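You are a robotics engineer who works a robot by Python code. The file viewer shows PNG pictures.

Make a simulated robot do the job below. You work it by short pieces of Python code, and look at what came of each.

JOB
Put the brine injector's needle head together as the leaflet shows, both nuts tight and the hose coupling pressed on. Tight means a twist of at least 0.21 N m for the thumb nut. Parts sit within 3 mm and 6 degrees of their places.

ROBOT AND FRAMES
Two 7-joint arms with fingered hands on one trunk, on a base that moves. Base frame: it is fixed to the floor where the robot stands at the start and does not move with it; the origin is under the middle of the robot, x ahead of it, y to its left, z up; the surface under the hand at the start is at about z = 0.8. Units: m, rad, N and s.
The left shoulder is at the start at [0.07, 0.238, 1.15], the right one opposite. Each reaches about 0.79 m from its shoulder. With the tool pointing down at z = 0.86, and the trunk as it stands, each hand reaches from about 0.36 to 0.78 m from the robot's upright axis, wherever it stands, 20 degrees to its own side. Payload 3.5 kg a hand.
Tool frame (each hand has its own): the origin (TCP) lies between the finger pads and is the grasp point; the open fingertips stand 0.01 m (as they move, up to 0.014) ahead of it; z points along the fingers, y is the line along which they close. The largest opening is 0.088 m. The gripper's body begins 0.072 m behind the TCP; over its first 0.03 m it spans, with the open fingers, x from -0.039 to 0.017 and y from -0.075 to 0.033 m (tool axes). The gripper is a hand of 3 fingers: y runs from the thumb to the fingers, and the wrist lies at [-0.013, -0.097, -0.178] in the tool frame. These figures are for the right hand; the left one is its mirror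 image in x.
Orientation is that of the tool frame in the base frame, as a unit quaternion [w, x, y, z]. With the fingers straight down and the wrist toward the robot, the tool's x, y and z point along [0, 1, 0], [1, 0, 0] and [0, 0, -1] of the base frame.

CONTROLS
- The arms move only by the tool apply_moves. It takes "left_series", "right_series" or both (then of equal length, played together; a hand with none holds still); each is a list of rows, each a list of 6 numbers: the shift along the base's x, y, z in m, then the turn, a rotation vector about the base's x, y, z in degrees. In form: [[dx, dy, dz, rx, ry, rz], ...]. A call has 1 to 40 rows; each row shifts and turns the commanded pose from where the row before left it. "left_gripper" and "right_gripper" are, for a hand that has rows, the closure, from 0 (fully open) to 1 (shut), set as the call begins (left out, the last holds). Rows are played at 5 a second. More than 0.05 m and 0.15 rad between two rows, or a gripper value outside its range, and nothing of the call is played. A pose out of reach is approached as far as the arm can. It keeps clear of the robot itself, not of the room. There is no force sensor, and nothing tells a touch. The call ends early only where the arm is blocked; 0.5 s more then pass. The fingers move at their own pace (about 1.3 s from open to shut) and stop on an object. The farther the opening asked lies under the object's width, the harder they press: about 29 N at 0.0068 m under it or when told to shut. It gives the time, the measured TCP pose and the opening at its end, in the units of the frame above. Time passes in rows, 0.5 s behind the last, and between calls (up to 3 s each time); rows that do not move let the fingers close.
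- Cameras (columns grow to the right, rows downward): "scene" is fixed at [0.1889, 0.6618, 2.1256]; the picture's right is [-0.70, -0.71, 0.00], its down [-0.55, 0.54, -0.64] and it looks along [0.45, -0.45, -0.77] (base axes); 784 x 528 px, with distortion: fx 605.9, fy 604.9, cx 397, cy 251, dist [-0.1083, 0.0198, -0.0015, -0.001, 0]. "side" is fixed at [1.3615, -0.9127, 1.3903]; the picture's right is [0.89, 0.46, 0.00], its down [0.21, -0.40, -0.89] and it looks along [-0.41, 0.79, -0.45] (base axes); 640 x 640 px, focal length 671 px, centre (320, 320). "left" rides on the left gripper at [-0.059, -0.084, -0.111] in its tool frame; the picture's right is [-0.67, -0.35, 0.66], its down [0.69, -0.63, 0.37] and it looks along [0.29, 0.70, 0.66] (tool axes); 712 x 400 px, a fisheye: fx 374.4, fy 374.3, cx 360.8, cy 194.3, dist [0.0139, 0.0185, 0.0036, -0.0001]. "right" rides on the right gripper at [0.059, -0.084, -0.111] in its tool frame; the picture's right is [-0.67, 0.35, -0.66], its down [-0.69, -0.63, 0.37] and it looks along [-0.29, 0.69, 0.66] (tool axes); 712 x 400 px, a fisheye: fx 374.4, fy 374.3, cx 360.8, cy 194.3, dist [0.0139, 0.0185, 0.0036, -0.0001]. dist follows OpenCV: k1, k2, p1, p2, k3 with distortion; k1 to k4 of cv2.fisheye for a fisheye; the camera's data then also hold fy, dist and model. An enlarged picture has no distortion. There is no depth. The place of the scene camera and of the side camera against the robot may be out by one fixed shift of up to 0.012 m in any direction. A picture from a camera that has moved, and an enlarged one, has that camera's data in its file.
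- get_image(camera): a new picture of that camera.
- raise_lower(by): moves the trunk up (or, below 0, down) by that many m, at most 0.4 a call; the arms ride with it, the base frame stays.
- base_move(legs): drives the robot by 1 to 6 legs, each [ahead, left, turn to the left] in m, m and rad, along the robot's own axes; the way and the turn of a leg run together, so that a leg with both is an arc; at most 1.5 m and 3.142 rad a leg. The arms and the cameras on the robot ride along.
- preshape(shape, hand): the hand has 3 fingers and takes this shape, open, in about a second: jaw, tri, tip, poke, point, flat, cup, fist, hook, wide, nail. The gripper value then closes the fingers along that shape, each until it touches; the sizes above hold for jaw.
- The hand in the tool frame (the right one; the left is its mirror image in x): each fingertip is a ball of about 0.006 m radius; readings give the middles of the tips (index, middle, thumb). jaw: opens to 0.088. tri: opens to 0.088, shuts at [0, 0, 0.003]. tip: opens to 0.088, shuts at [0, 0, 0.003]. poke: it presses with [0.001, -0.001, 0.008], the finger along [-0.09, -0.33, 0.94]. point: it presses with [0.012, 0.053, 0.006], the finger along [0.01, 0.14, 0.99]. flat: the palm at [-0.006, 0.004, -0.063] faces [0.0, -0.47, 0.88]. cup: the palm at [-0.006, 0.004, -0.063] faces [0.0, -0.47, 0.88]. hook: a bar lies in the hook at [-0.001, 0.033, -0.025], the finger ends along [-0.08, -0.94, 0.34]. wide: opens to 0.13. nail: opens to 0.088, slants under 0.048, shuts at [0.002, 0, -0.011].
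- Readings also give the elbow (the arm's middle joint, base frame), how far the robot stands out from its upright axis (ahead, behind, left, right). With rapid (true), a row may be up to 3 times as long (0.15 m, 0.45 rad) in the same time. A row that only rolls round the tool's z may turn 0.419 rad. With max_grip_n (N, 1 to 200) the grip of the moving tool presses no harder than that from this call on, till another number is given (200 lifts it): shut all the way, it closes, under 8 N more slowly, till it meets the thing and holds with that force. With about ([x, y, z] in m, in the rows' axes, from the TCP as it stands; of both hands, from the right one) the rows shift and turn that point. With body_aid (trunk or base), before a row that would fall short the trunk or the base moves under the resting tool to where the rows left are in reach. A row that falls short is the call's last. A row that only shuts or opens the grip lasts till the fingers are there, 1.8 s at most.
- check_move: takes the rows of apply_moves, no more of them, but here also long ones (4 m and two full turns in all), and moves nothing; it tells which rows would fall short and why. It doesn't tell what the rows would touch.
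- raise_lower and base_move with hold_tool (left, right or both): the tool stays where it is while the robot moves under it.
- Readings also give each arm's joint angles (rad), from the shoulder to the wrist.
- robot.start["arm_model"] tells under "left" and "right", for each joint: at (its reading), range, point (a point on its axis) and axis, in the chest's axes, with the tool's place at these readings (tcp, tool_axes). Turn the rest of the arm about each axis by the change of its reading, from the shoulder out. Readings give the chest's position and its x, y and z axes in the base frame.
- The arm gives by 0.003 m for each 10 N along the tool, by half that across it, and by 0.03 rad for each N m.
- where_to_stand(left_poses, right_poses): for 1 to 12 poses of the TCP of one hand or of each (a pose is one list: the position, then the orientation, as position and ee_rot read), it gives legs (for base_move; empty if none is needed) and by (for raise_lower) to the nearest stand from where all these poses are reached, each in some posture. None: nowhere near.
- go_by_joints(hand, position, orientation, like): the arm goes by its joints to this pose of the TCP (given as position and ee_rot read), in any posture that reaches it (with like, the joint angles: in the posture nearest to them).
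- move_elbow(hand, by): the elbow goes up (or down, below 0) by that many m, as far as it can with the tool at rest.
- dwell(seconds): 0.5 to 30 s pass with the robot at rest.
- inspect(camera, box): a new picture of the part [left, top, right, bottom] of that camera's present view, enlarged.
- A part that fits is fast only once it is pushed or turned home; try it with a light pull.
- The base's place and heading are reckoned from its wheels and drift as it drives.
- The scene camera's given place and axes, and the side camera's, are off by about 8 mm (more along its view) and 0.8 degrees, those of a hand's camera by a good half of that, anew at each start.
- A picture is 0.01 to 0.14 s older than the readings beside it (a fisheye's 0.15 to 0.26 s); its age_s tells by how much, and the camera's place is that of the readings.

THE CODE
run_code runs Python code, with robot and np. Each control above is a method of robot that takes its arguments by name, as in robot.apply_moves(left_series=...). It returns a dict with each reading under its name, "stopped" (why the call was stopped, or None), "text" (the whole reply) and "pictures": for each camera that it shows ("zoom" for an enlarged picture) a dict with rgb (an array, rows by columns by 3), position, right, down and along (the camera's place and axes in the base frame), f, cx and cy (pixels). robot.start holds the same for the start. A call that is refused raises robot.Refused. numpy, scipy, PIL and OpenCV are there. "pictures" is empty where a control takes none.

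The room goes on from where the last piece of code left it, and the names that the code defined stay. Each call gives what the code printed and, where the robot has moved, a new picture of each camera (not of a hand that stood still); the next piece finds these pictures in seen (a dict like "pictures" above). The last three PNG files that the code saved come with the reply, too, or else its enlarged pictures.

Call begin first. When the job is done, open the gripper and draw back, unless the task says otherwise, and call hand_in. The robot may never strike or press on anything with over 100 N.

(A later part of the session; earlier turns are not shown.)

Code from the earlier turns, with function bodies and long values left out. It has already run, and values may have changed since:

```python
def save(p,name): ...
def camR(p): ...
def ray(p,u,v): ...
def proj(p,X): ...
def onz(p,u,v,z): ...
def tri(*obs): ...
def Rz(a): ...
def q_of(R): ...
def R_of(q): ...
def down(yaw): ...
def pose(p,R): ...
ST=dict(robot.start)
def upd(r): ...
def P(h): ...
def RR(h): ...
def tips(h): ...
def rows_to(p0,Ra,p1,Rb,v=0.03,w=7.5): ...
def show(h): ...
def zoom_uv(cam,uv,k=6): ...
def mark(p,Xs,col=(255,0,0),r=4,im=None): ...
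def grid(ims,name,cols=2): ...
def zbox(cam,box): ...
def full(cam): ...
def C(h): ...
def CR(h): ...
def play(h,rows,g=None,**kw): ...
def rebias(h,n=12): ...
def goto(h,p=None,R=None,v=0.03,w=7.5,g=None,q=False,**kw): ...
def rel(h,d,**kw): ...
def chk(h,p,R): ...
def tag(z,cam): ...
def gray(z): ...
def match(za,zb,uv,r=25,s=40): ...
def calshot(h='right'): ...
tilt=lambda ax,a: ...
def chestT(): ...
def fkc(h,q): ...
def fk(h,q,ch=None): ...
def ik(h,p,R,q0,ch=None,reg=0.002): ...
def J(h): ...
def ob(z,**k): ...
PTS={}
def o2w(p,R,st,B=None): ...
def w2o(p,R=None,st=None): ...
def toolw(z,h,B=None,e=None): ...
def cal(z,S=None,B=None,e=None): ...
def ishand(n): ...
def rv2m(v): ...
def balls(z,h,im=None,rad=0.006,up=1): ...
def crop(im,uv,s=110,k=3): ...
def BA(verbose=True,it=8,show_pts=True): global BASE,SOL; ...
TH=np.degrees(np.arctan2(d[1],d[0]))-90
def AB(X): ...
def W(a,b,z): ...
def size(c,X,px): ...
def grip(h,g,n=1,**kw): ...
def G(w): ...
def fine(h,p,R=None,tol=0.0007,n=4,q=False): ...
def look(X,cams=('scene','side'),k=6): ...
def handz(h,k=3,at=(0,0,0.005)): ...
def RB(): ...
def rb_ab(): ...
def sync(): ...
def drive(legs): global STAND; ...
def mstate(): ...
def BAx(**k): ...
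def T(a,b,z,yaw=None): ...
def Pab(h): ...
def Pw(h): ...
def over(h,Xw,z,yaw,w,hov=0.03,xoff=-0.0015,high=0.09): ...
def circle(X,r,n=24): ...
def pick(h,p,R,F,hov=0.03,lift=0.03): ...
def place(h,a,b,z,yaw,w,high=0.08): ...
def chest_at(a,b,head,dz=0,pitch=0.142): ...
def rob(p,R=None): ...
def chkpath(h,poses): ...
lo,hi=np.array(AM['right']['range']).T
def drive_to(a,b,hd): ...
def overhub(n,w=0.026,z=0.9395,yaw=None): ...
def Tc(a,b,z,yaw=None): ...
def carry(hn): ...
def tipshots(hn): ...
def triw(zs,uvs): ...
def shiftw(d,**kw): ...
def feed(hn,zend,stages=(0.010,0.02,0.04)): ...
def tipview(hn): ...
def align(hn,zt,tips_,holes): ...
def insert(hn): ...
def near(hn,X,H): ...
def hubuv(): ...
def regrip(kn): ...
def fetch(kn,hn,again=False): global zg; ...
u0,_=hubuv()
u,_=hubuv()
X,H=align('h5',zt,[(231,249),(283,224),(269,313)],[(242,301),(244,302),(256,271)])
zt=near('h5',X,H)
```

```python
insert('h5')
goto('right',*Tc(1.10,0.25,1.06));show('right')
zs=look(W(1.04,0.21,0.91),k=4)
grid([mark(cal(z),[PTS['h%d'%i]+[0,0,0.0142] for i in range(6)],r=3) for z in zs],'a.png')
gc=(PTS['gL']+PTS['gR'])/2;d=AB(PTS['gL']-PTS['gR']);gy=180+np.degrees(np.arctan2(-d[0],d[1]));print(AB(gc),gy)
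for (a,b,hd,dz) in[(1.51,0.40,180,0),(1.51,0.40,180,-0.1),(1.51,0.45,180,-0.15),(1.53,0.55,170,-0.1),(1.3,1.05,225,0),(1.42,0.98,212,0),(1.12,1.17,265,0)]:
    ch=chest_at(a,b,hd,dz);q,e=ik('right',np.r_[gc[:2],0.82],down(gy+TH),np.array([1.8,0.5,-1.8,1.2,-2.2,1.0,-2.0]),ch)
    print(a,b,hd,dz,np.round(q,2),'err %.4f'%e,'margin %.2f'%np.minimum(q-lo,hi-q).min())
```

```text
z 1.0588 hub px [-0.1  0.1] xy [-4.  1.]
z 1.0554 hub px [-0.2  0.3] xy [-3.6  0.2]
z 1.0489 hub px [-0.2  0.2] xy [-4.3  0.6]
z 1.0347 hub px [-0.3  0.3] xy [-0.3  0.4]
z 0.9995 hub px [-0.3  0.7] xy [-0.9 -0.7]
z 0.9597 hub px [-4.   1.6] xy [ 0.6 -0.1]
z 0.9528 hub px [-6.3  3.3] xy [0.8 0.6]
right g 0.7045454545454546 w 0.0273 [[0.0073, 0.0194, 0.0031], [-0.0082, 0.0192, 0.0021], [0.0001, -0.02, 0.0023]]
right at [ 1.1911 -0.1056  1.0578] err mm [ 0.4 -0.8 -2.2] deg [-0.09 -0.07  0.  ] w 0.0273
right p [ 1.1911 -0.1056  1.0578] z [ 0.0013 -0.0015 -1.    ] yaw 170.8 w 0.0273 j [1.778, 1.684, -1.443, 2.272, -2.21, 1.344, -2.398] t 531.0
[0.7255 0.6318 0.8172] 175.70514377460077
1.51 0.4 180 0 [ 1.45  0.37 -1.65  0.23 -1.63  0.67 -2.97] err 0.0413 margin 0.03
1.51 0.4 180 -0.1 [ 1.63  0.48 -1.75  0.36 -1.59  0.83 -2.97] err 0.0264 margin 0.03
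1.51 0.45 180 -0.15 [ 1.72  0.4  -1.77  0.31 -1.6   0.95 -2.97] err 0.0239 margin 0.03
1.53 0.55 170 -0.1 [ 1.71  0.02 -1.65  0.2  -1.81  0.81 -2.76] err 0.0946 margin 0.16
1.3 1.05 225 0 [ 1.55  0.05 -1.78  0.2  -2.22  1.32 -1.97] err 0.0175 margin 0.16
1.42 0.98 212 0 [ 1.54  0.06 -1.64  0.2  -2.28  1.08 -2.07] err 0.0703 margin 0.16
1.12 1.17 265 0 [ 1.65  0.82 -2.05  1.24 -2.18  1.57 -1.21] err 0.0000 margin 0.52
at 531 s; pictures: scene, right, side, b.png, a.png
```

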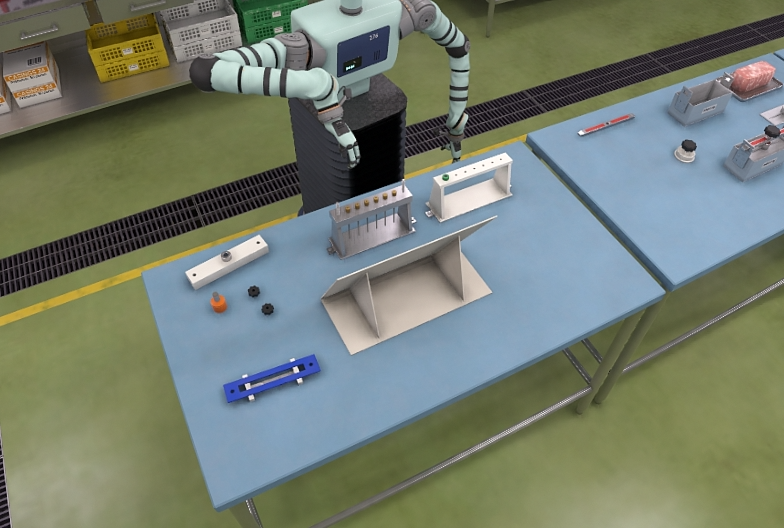

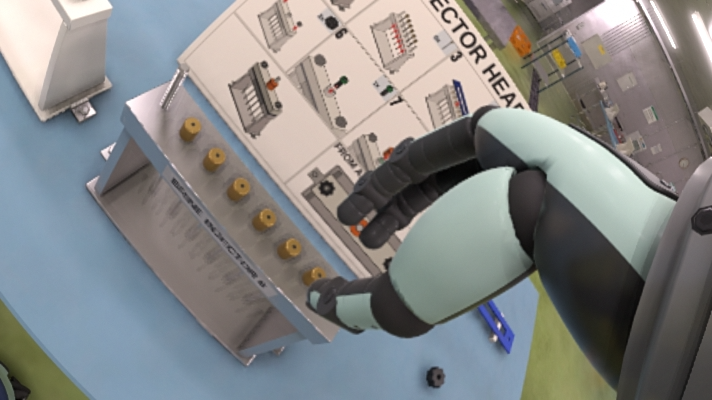

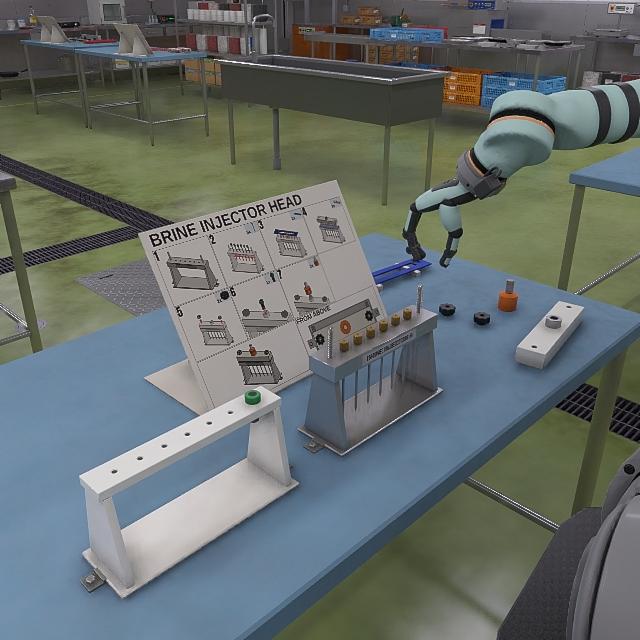

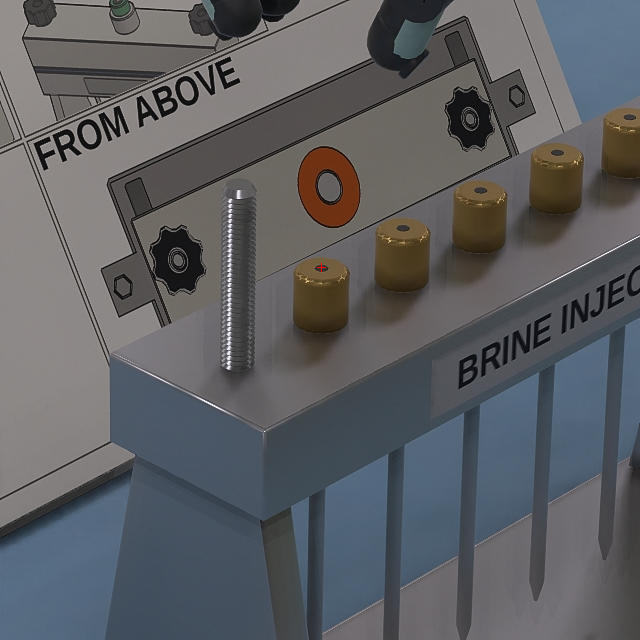

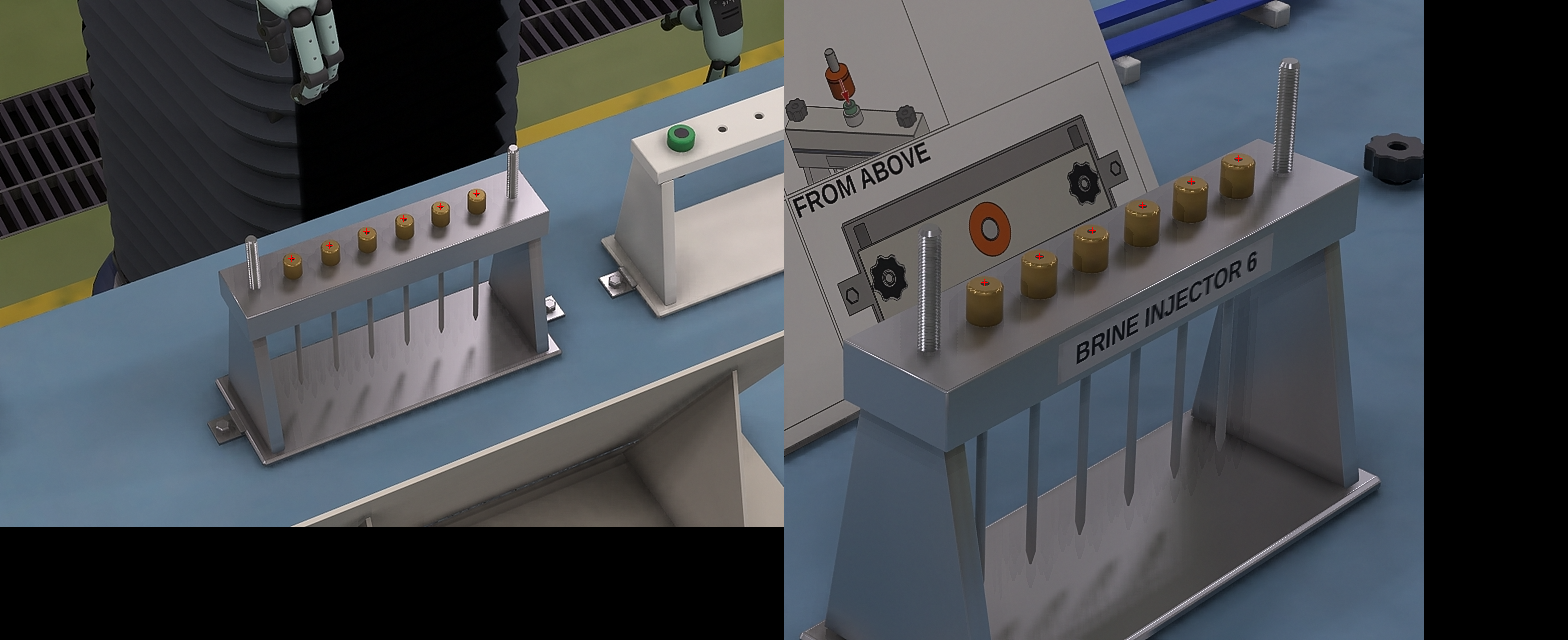

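```python
upd(robot.preshape(shape='tri',hand='right'))
goto('right',*rob([0.47,-0.2,1.07],down(0)))
a,b,hd=rb_ab()
drive([[0,0,np.radians((180-hd+180)%360-180)]])
drive_to(1.645,0.845,180)
drive([[0,-0.44*np.pi/2,np.pi/2]])
drive_to(1.10,1.23,264)
```

```text
right at [ 1.1675 -0.1845  1.0686] err mm [ 0.1 -0.4 -1.4] deg [ 0.2  -0.58 -0.18] w 0.0861
robot [ 1.6027 -0.4446  2.864 ] ab [   1.5903    0.0384 -179.7329] out [0.532, 0.239, 0.527, 0.534] w 0.0706 0.0861 t 533.9 | 
robot [1.8871 0.3264 2.855 ] ab [  1.6487   0.8581 179.7515] out [0.533, 0.239, 0.528, 0.534] w 0.0706 0.0861 t 538.6 | 
robot [ 1.5688  0.8764 -1.847 ] ab [  1.1898   1.2977 -89.6533] out [0.533, 0.259, 0.529, 0.532] w 0.0706 0.0861 t 543.1 | 
robot [ 1.4581  0.833  -1.96  ] ab [  1.0956   1.2252 -96.1277] out [0.533, 0.245, 0.528, 0.534] w 0.0706 0.0861 t 545.3 |
at 545 s; pictures: scene, right, left, side
```

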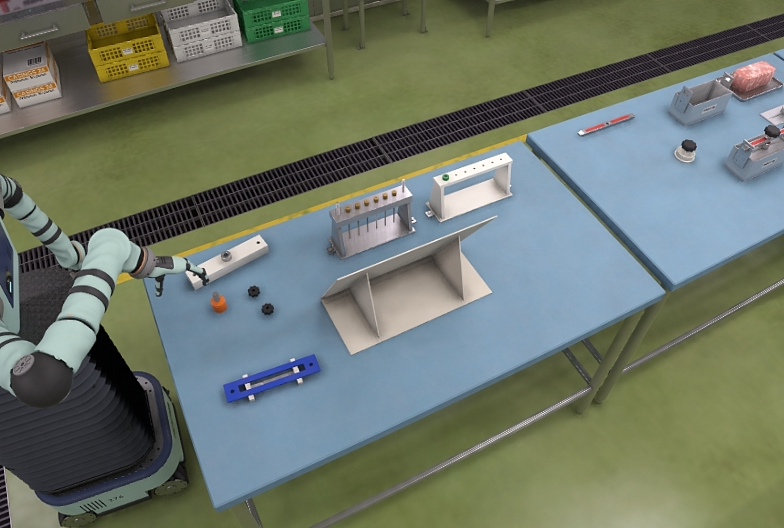

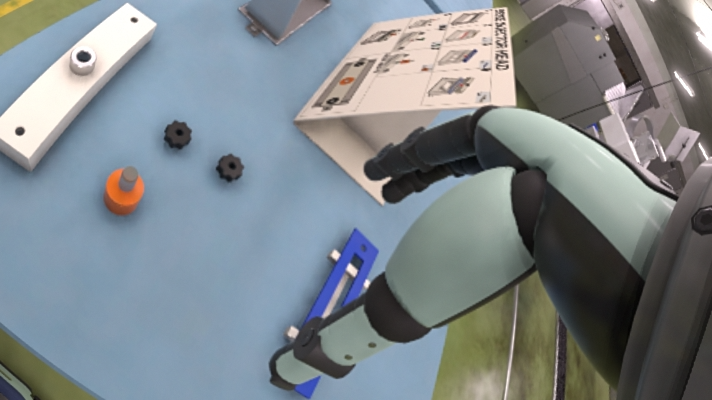

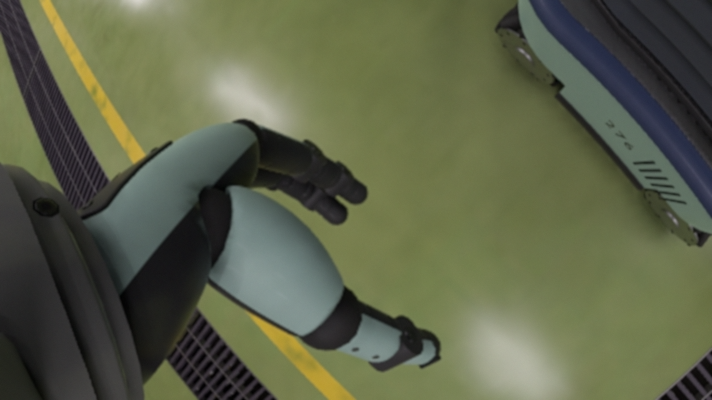

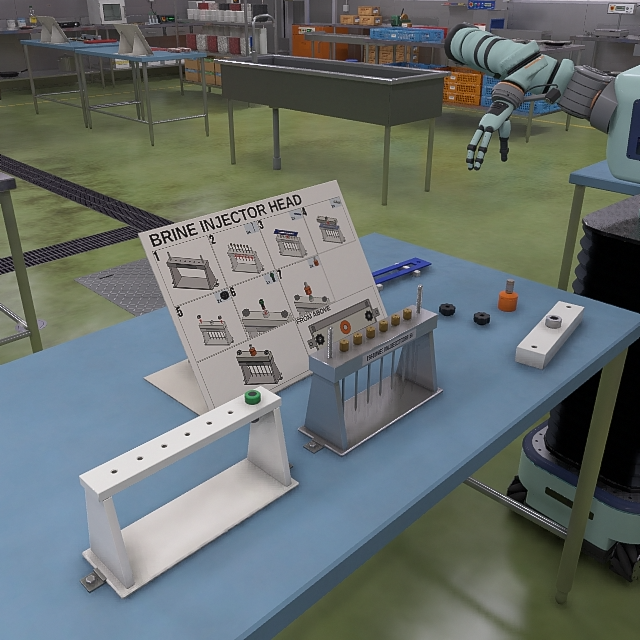

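```python
z0=zbox('right',[0,0,400,400])
path=[T(0.82,0.70,0.98,225),T(0.74,0.66,0.93,gy)]
t=chkpath('right',path+[T(0.7255,0.632,0.818,gy)]);print(t)
assert t.startswith('every')
for p,R in path: goto('right',p,R,g=G(0.07))
show('right');upd(robot.dwell(seconds=0.6))
zr1=zbox('right',[60,0,460,400]);zs=look(Pw('right')+[0,0,0.06])
grid([z0,zr1],'a.png');grid(zs,'b.png')
```

```text
every row is in reach
right fingertips at the last pose, as now bent (base frame): [[0.888, 0.377, 0.816], [0.893, 0.391, 0.814], [0.984, 0.349, 0.817]]
right at [1.0466 0.404  0.9796] err mm [-0.6 -1.3 -0.4] deg [ 0.16  0.04 -0.32] w 0.0704
right at [0.9583 0.3891 0.9288] err mm [-0.9 -0.1 -1.2] deg [ 0.07 -0.09 -0.15] w 0.0704
right p [0.9583 0.3891 0.9288] z [ 0.0016  0.0011 -1.    ] yaw 159.4 w 0.0704 j [1.709, 0.843, -1.712, 1.236, -2.475, 2.044, -1.541] t 548.8
at 549 s; pictures: scene, right, side, a.png, b.png
```

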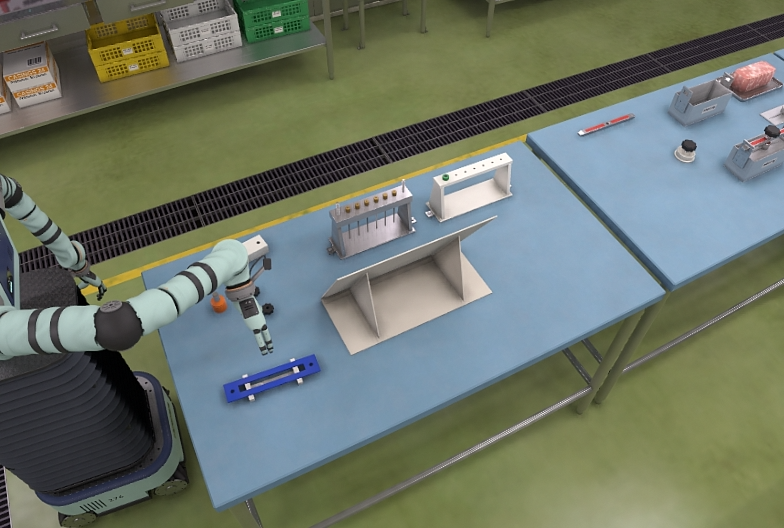

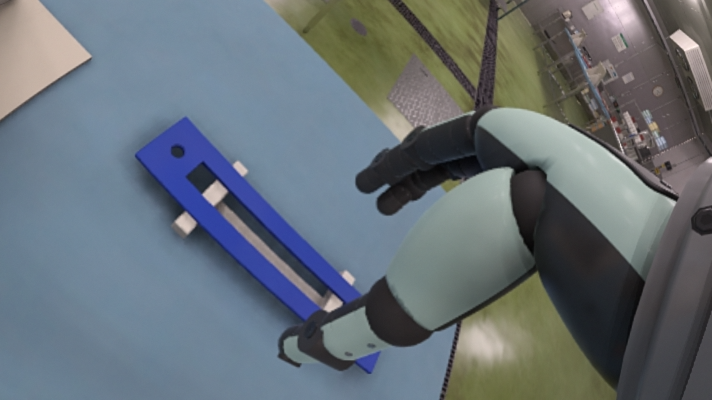

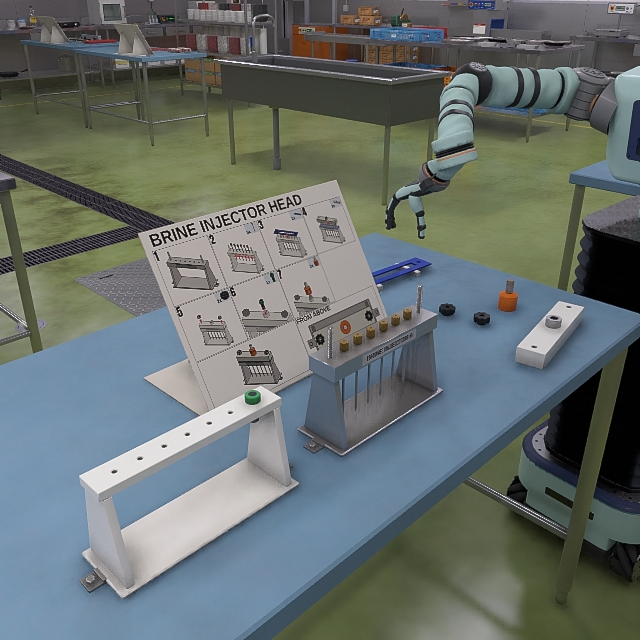

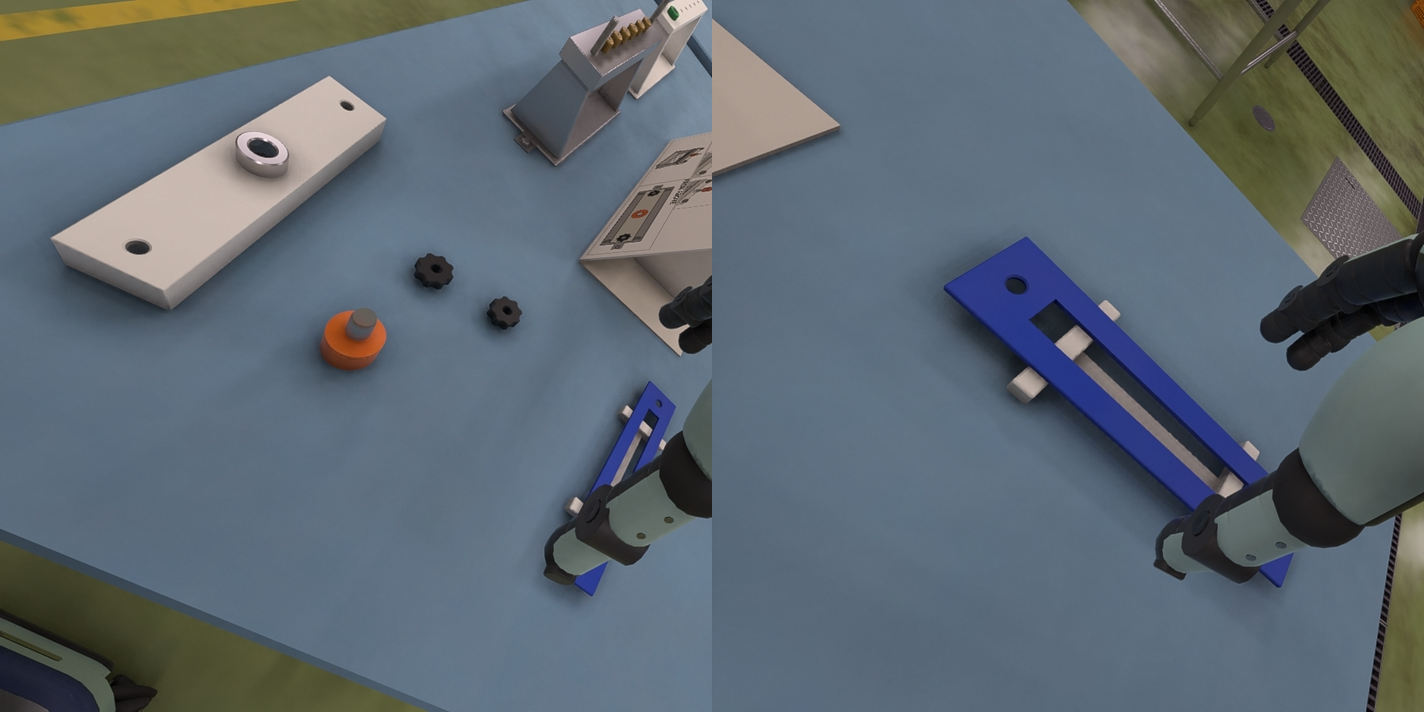

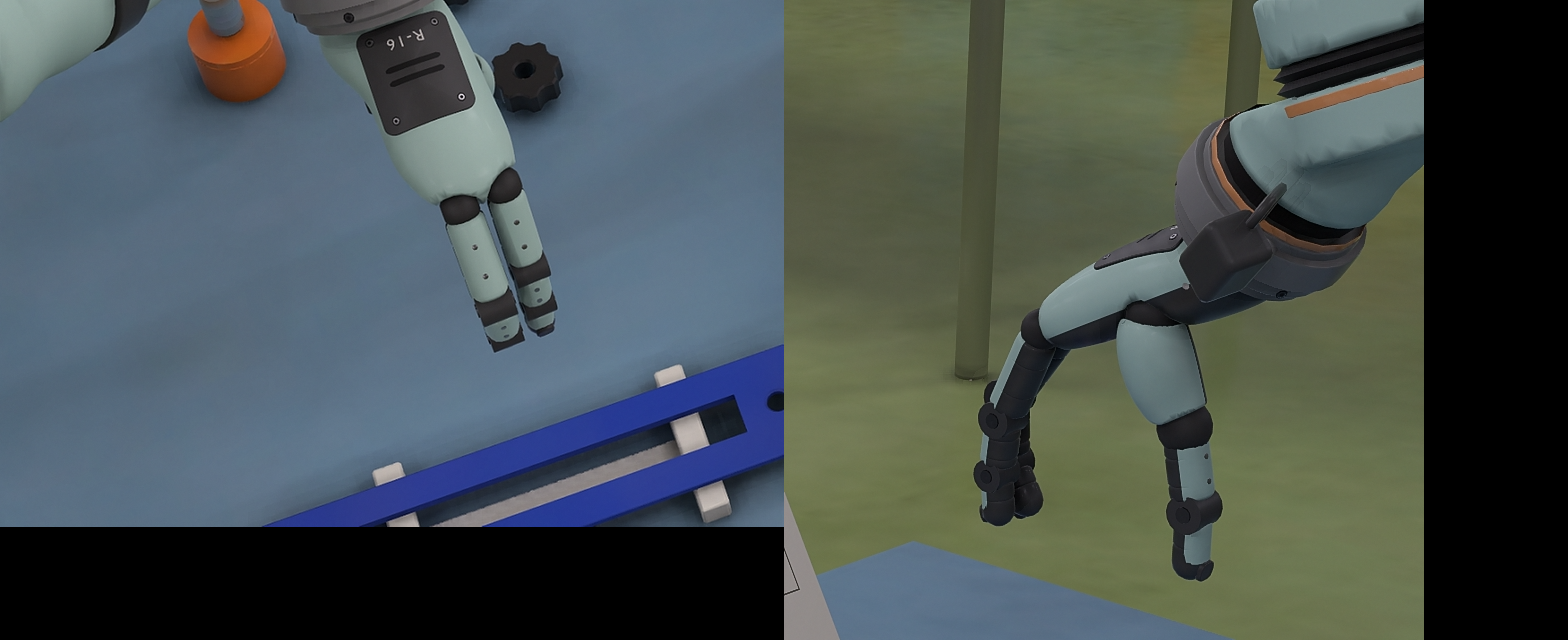

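```python
ob(z0,m2L=(138,245),m2R=(347,105),m2C=(263,147),nA=(436,269),nB=(507,311),c2T=(364,318),gR=(659,403))
ob(zr1,gR=(305,284),lL=(128,125));ob(zs[0],sB=(396,120),sA=(461,96),sC=(434,21),sD=(369,43));ob(zs[1],sA=(321,261),sC=(389,236))
BAx(verbose=False);print(rb_ab())
gc=(PTS['gL']+PTS['gR'])/2;d=AB(PTS['gL']-PTS['gR']);gy=180+np.degrees(np.arctan2(-d[0],d[1]));print(AB(gc),gy,np.linalg.norm(d))
pg,Rg=over('right',gc,gc[2]+0.0005,gy,0.066,xoff=0)
rel('right',[0,0,-0.03],v=0.008,q=True);fine('right',pg,Rg)
zs=look(gc);zh=zbox('right',[130,40,490,400]);zh2=handz('right',3)
grid([balls(z,'right') for z in zs],'a.png');grid([mark(cal(zh),[PTS['gL'],PTS['gR']]),balls(zh2,'right')],'b.png');print(ST['right_fingertips'])
```

```text
rms px 0.53639996807251 pose rms [0.4167 0.3092 0.3657 0.8574 0.5927 1.172 ]
  out scene 0 lR [478.  93.] [-0.0085 -2.5054]
  out right 7 n2 [460. 492.] [1.2692 2.407 ]
  out side 15 sA [321. 261.] [ 1.0632 -3.4229]
BASE 6 [-31.308  -28.3877 -12.1241] sd [2.  1.4 2.9]
BASE 7 [-32.5301 -23.4571 -10.9852] sd [1.8 1.7 2.9]
BASE 11 [-76.7176  -3.8372 -27.0734] sd [1.2 1.4 1.8]
BASE 15 [-36.3569 -29.3627   6.5474] sd [1.7 1.8 2.8]
[  1.109    1.1988 -94.1745]
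[0.7256 0.6314 0.8171] 175.7717124891409 0.19560740229623666
fine right [ 0.8 -0.2  0.9] iters 3
fine right [ 0.3 -0.6  0.1] iters 3
[[0.0076, 0.0384, 0.0025], [-0.0062, 0.0395, 0.0029], [0.0007, -0.04, 0.0031]]
at 557 s; pictures: scene, right, side, a.png, b.png
```

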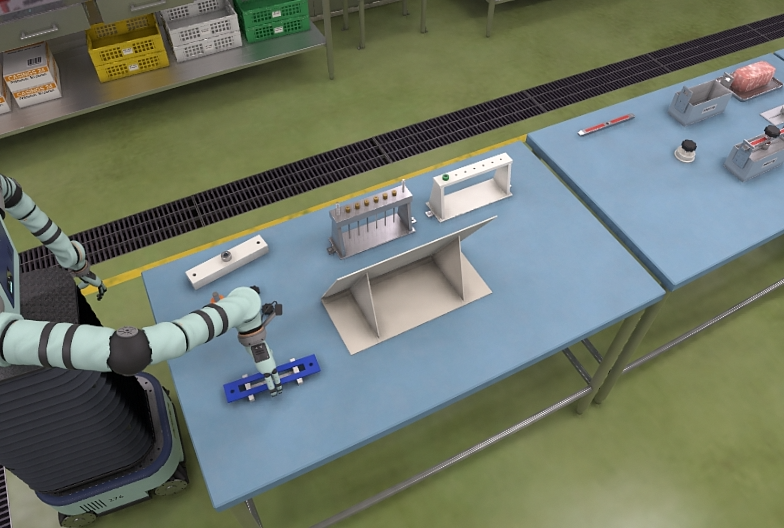

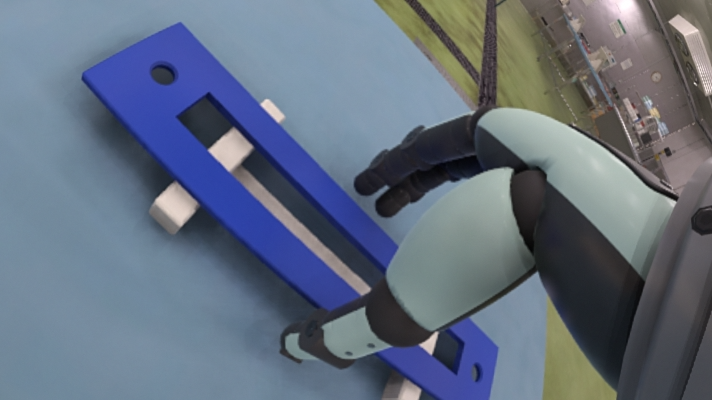

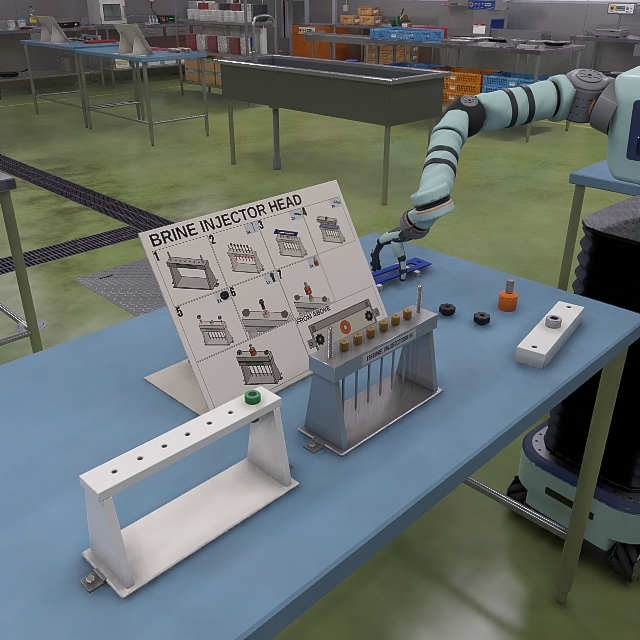

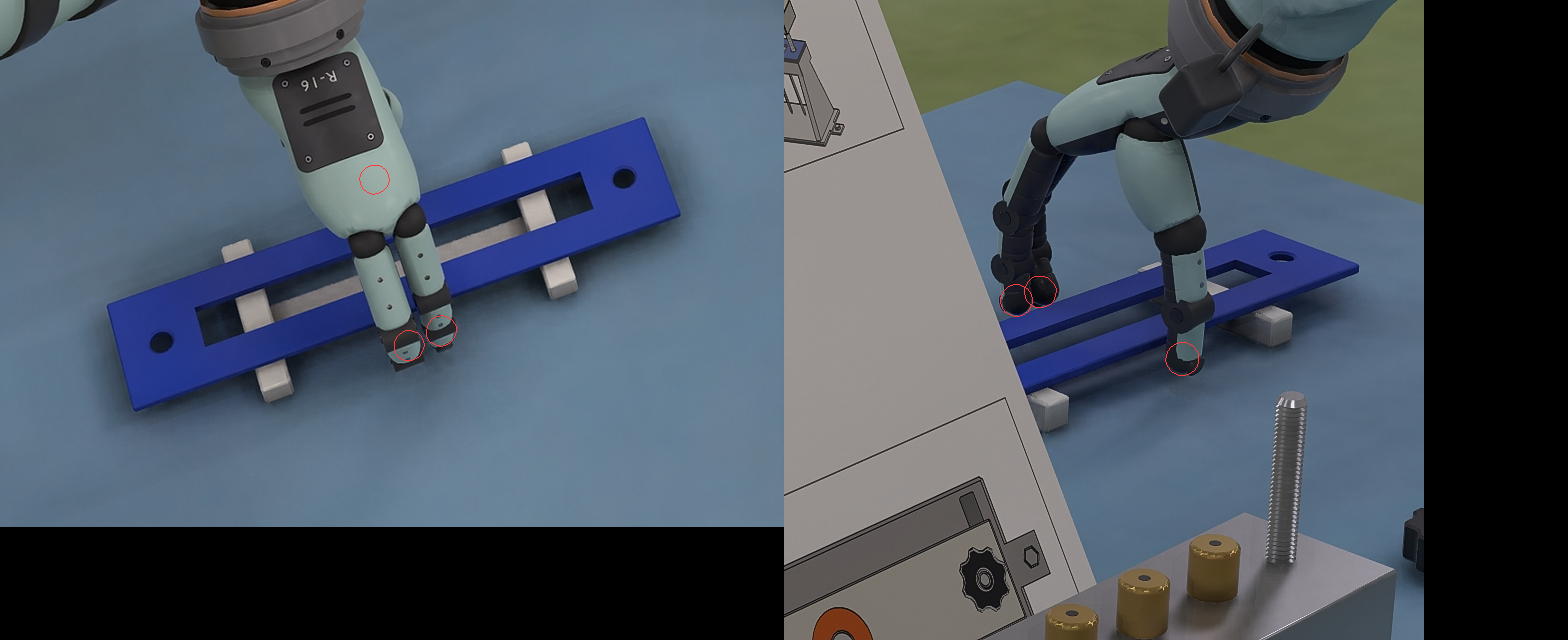

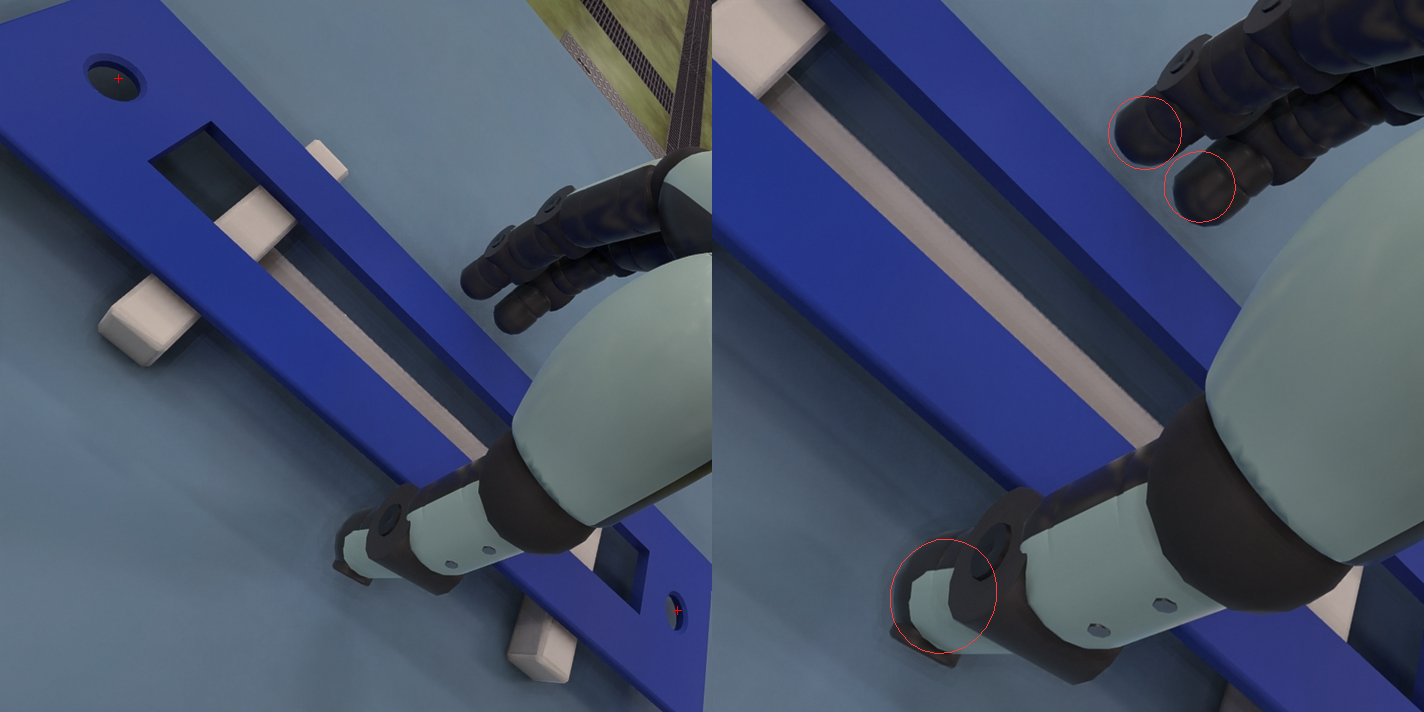

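```python
ob(zh,gR=(115,77),gL=(677,611))
rel('right',[0,0,0.0005],q=True)
grip('right',1.0,5,max_grip_n=7);zgg=P('right')[2]
za=zbox('right',[130,40,490,400]);sa=look(gc,('side',))[0]
rel('right',[0,0,0.015],v=0.004);upd(robot.dwell(seconds=1.5));print(ST['right_fingertips'])
zb=zbox('right',[130,40,490,400]);sb=look(gc,('side',))[0]
grid([za,zb],'a.png');grid([sa,sb],'b.png')
```

```text
right g 1.0 w 0.0448 [[0.0072, 0.0257, 0.003], [-0.0077, 0.0261, 0.003], [-0.0002, -0.0314, 0.0025]]
right at [0.9178 0.4131 0.8318] err mm [-0.2 -0.2 -0.5] deg [0.09 0.03 0.17] w 0.0448
[[0.0072, 0.0257, 0.003], [-0.0077, 0.0261, 0.003], [-0.0002, -0.0314, 0.0025]]
at 562 s; pictures: scene, right, side, a.png, b.png
```

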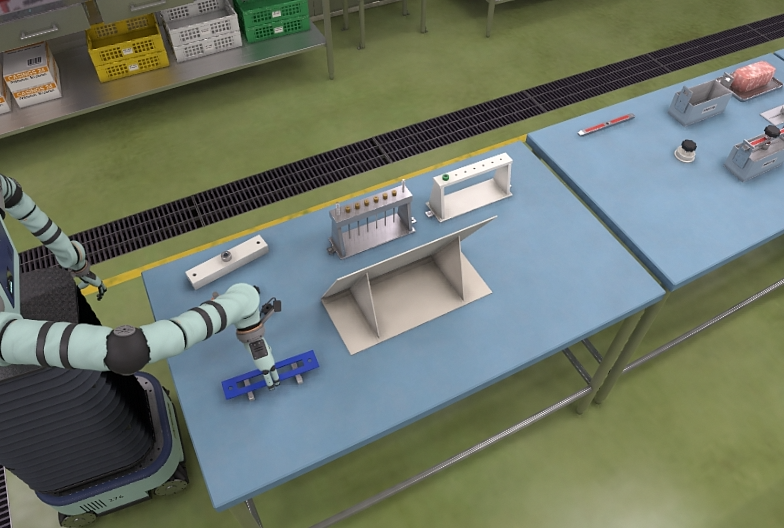

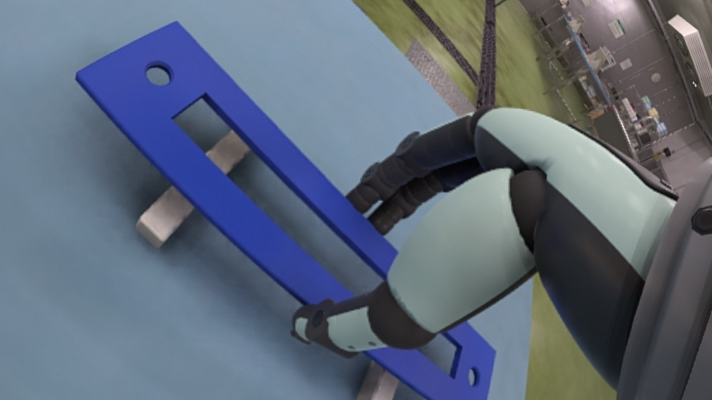

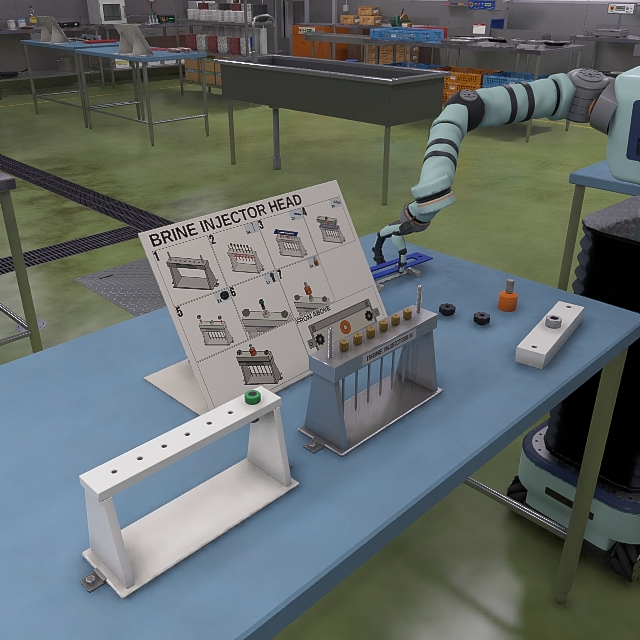

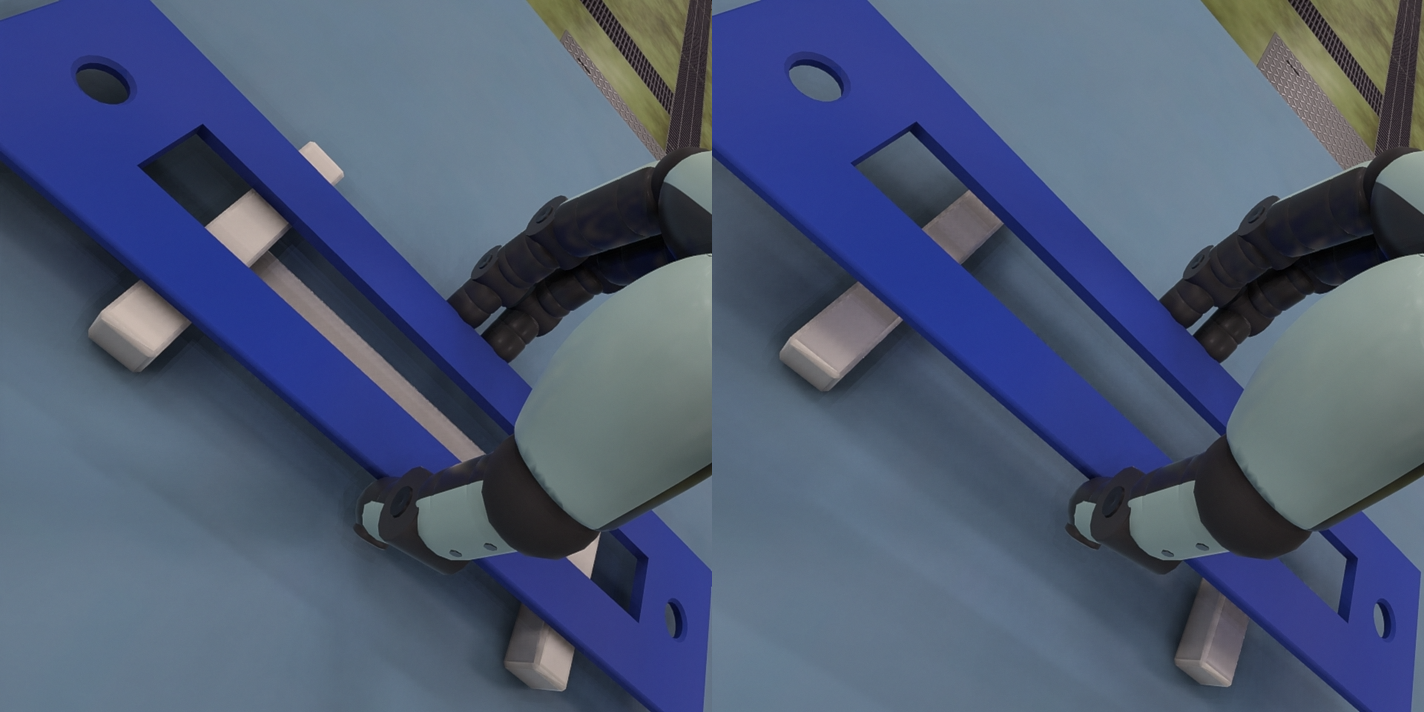

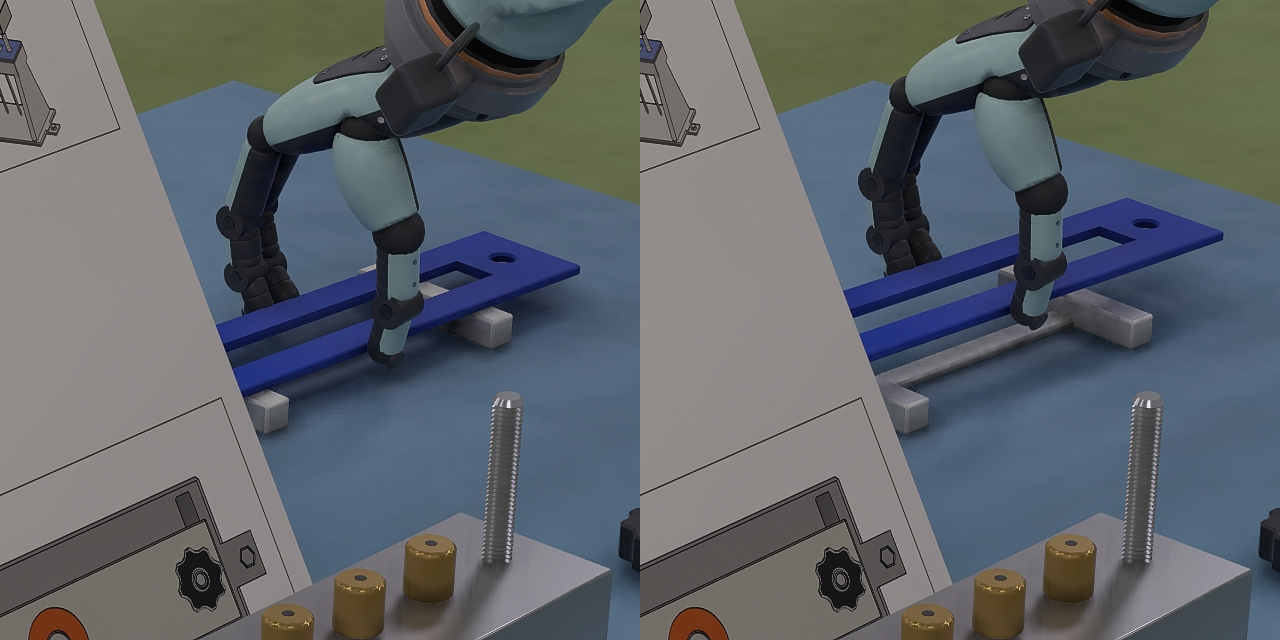

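```python
def gstate():
    z=zbox('right',[130,40,490,400]);print('gasket px',np.round(match(zb,z,(106,76),r=45)[0],1),np.round(match(zb,z,(670,618),r=28)[0],1),ST['right_width']);return z
rel('right',[0,0,0.10],v=0.015,q=True)
path=[T(0.80,0.70,1.0,200),rob([0.50,-0.2,1.04],down(0))]
t=chkpath('right',path);print(t);assert t.startswith('every')
for p,R in path: goto('right',p,R,v=0.02,w=4)
gstate();show('right')
qn=np.array([1.9,1.0,-1.8,1.8,-2.2,1.1,-2.0])
for (a,b,hd,dz) in[(1.57,0.20,180,0),(1.58,0.10,175,0),(1.56,0.28,185,0),(1.58,0.16,180,0.05)]:
    ch=chest_at(a,b,hd,dz);s=''
    for n,(aa,bb,z,yw) in dict(man=(1.122,0.618,0.823,189),nA=(0.994,0.586,0.816,170),nB=(0.923,0.572,0.816,170),cp=(0.993,0.682,0.824,165),fl=(1.04,-0.02,0.94,195),st=(1.04,0.213,1.02,180)).items():
        q,e=ik('right',W(aa,bb,z),down(yw+TH),qn,ch);s+=' %s %.3f/%.2f'%(n,e,np.minimum(q-lo,hi-q).min())
    print((a,b,hd,dz),s)
    for bb in(0.115,0.311):
        ok=[]
        for sgn in(-1,1):
            q=ik('right',W(1.04,bb,0.985),down(190+TH),qn,ch)[0];yw=190
            while abs(yw-190)<170:
                q2,e=ik('right',W(1.04,bb,0.985),down(yw+sgn*10+TH),q,ch)
                if e>0.002 or np.abs(q2-q).max()>0.9: break
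                q=q2;yw+=sgn*10
            ok.append(yw)
        print('   stud',bb,ok)
```

```text
every row is in reach
right fingertips at the last pose, as now bent (base frame): [[1.079, 0.42, 1.037], [1.066, 0.425, 1.037], [1.095, 0.476, 1.038]]
right at [1.0075 0.4537 1.0007] err mm [-1.7 -1.4  0.7] deg [0.16 0.   0.07] w 0.0441
right at [1.0838 0.445  1.0413] err mm [ 0.6 -1.3  1.3] deg [-0.22  0.04 -0.3 ] w 0.0452
gasket px [-1.9 -3.2] [-2.9 -1.2] 0.0452
right p [1.0838 0.445  1.0413] z [-0.0008 -0.0039 -1.    ] yaw -112.6 w 0.0452 j [1.855, 1.365, -1.532, 2.143, -2.32, 1.391, -2.222] t 571.1
(1.57, 0.2, 180, 0)  man 0.000/0.27 nA 0.000/0.43 nB 0.000/0.73 cp 0.000/0.64 fl 0.000/0.33 st 0.000/0.63
   stud 0.115 [110, 230]
   stud 0.311 [20, 220]
(1.58, 0.1, 175, 0)  man 0.018/0.03 nA 0.000/0.33 nB 0.012/0.03 cp 0.018/0.03 fl 0.000/0.57 st 0.000/0.65
   stud 0.115 [80, 220]
   stud 0.311 [20, 210]
(1.56, 0.28, 185, 0)  man 0.000/0.03 nA 0.000/0.17 nB 0.000/0.44 cp 0.000/0.33 fl 0.006/0.03 st 0.000/0.65
   stud 0.115 [130, 240]
   stud 0.311 [20, 230]
(1.58, 0.16, 180, 0.05)  man 0.000/0.33 nA 0.000/0.55 nB 0.000/0.37 cp 0.000/0.35 fl 0.000/0.42 st 0.000/0.51
   stud 0.115 [90, 230]
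   stud 0.311 [20, 220]
at 571 s; pictures: scene, right, side, 757_zoom.png
```

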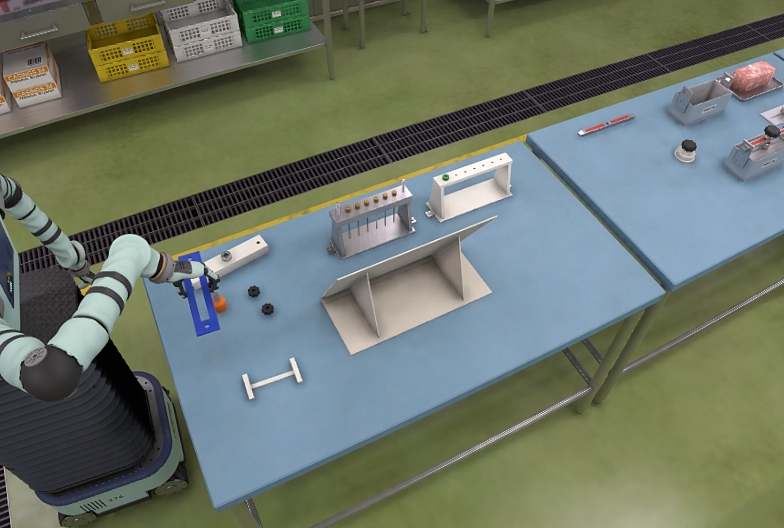

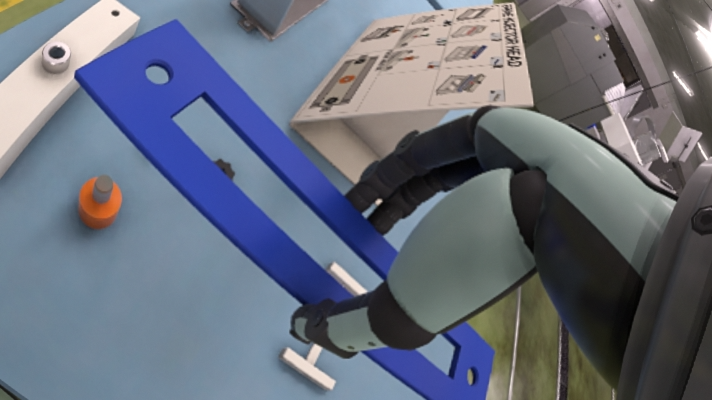

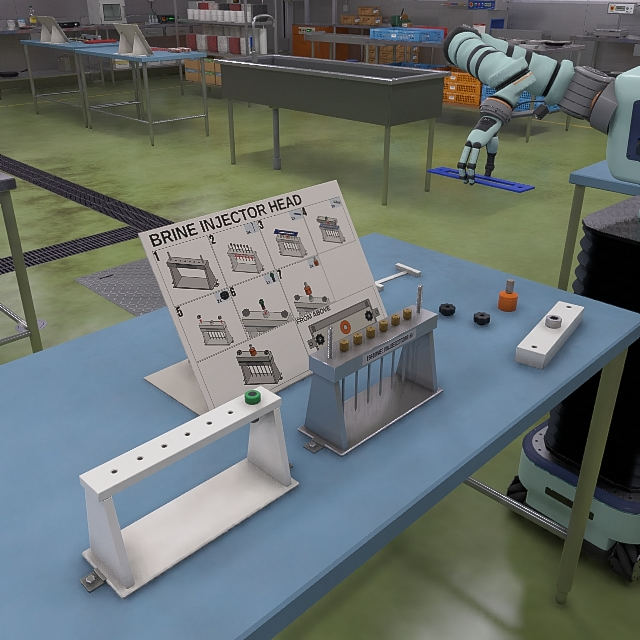

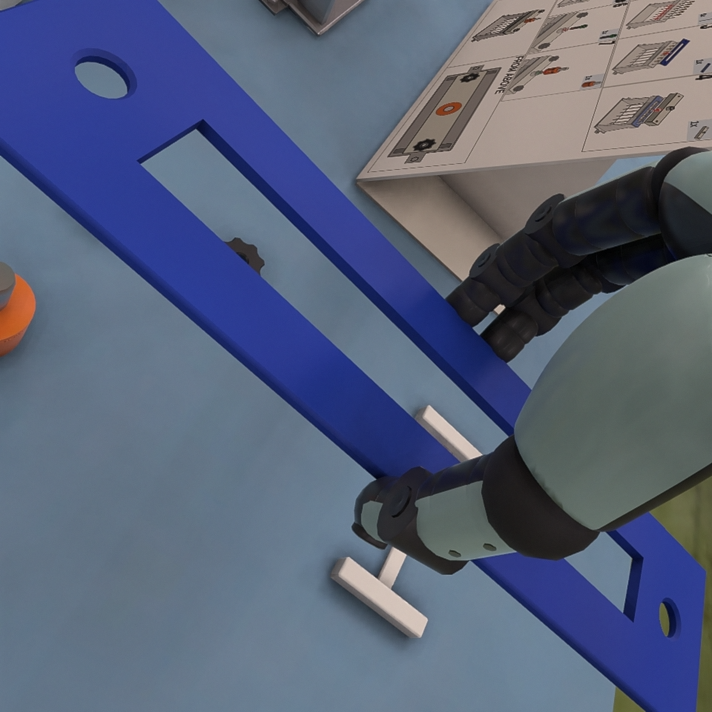

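```python
a,b,hd=rb_ab()
drive([[-0.085,0,0]]);drive_to(1.205,1.285,270);gstate()
drive([[0,0.44*np.pi/2,np.radians(-180-rb_ab()[2])]]);gstate()
drive_to(1.615,0.17,180);gstate()
upd(robot.dwell(seconds=0.6))
zr1=zbox('right',[30,0,430,400]);zs=look(Pw('right')+[0,0,0.06])
grid([zr1],'a.png',1);grid(zs,'b.png')
```

```text
robot [ 1.4904  0.9163 -1.955 ] ab [  1.1138   1.288  -93.888 ] out [0.556, 0.246, 0.529, 0.527] w 0.0706 0.0454 t 572.7 | 
robot [ 1.5766  0.8797 -1.89  ] ab [  1.2072   1.2801 -90.1638] out [0.555, 0.236, 0.528, 0.529] w 0.0706 0.0454 t 574.6 | 
gasket px [-0.4 -4.7] [-3.9  0.7] 0.0454
robot [1.875  0.3127 2.851 ] ab [   1.6671    0.834  -178.5245] out [0.555, 0.261, 0.528, 0.528] w 0.0706 0.0452 t 578.9 | 
gasket px [ 2.1 -5.3] [-4.4  1.2] 0.0452
robot [ 1.6107 -0.3253  2.83  ] ab [   1.6144    0.1455 -179.7277] out [0.555, 0.262, 0.53, 0.526] w 0.0706 0.0452 t 583.1 | 
gasket px [ 2.2 -5.3] [-4.2  0.7] 0.0452
at 584 s; pictures: scene, right, left, side, a.png, b.png
```

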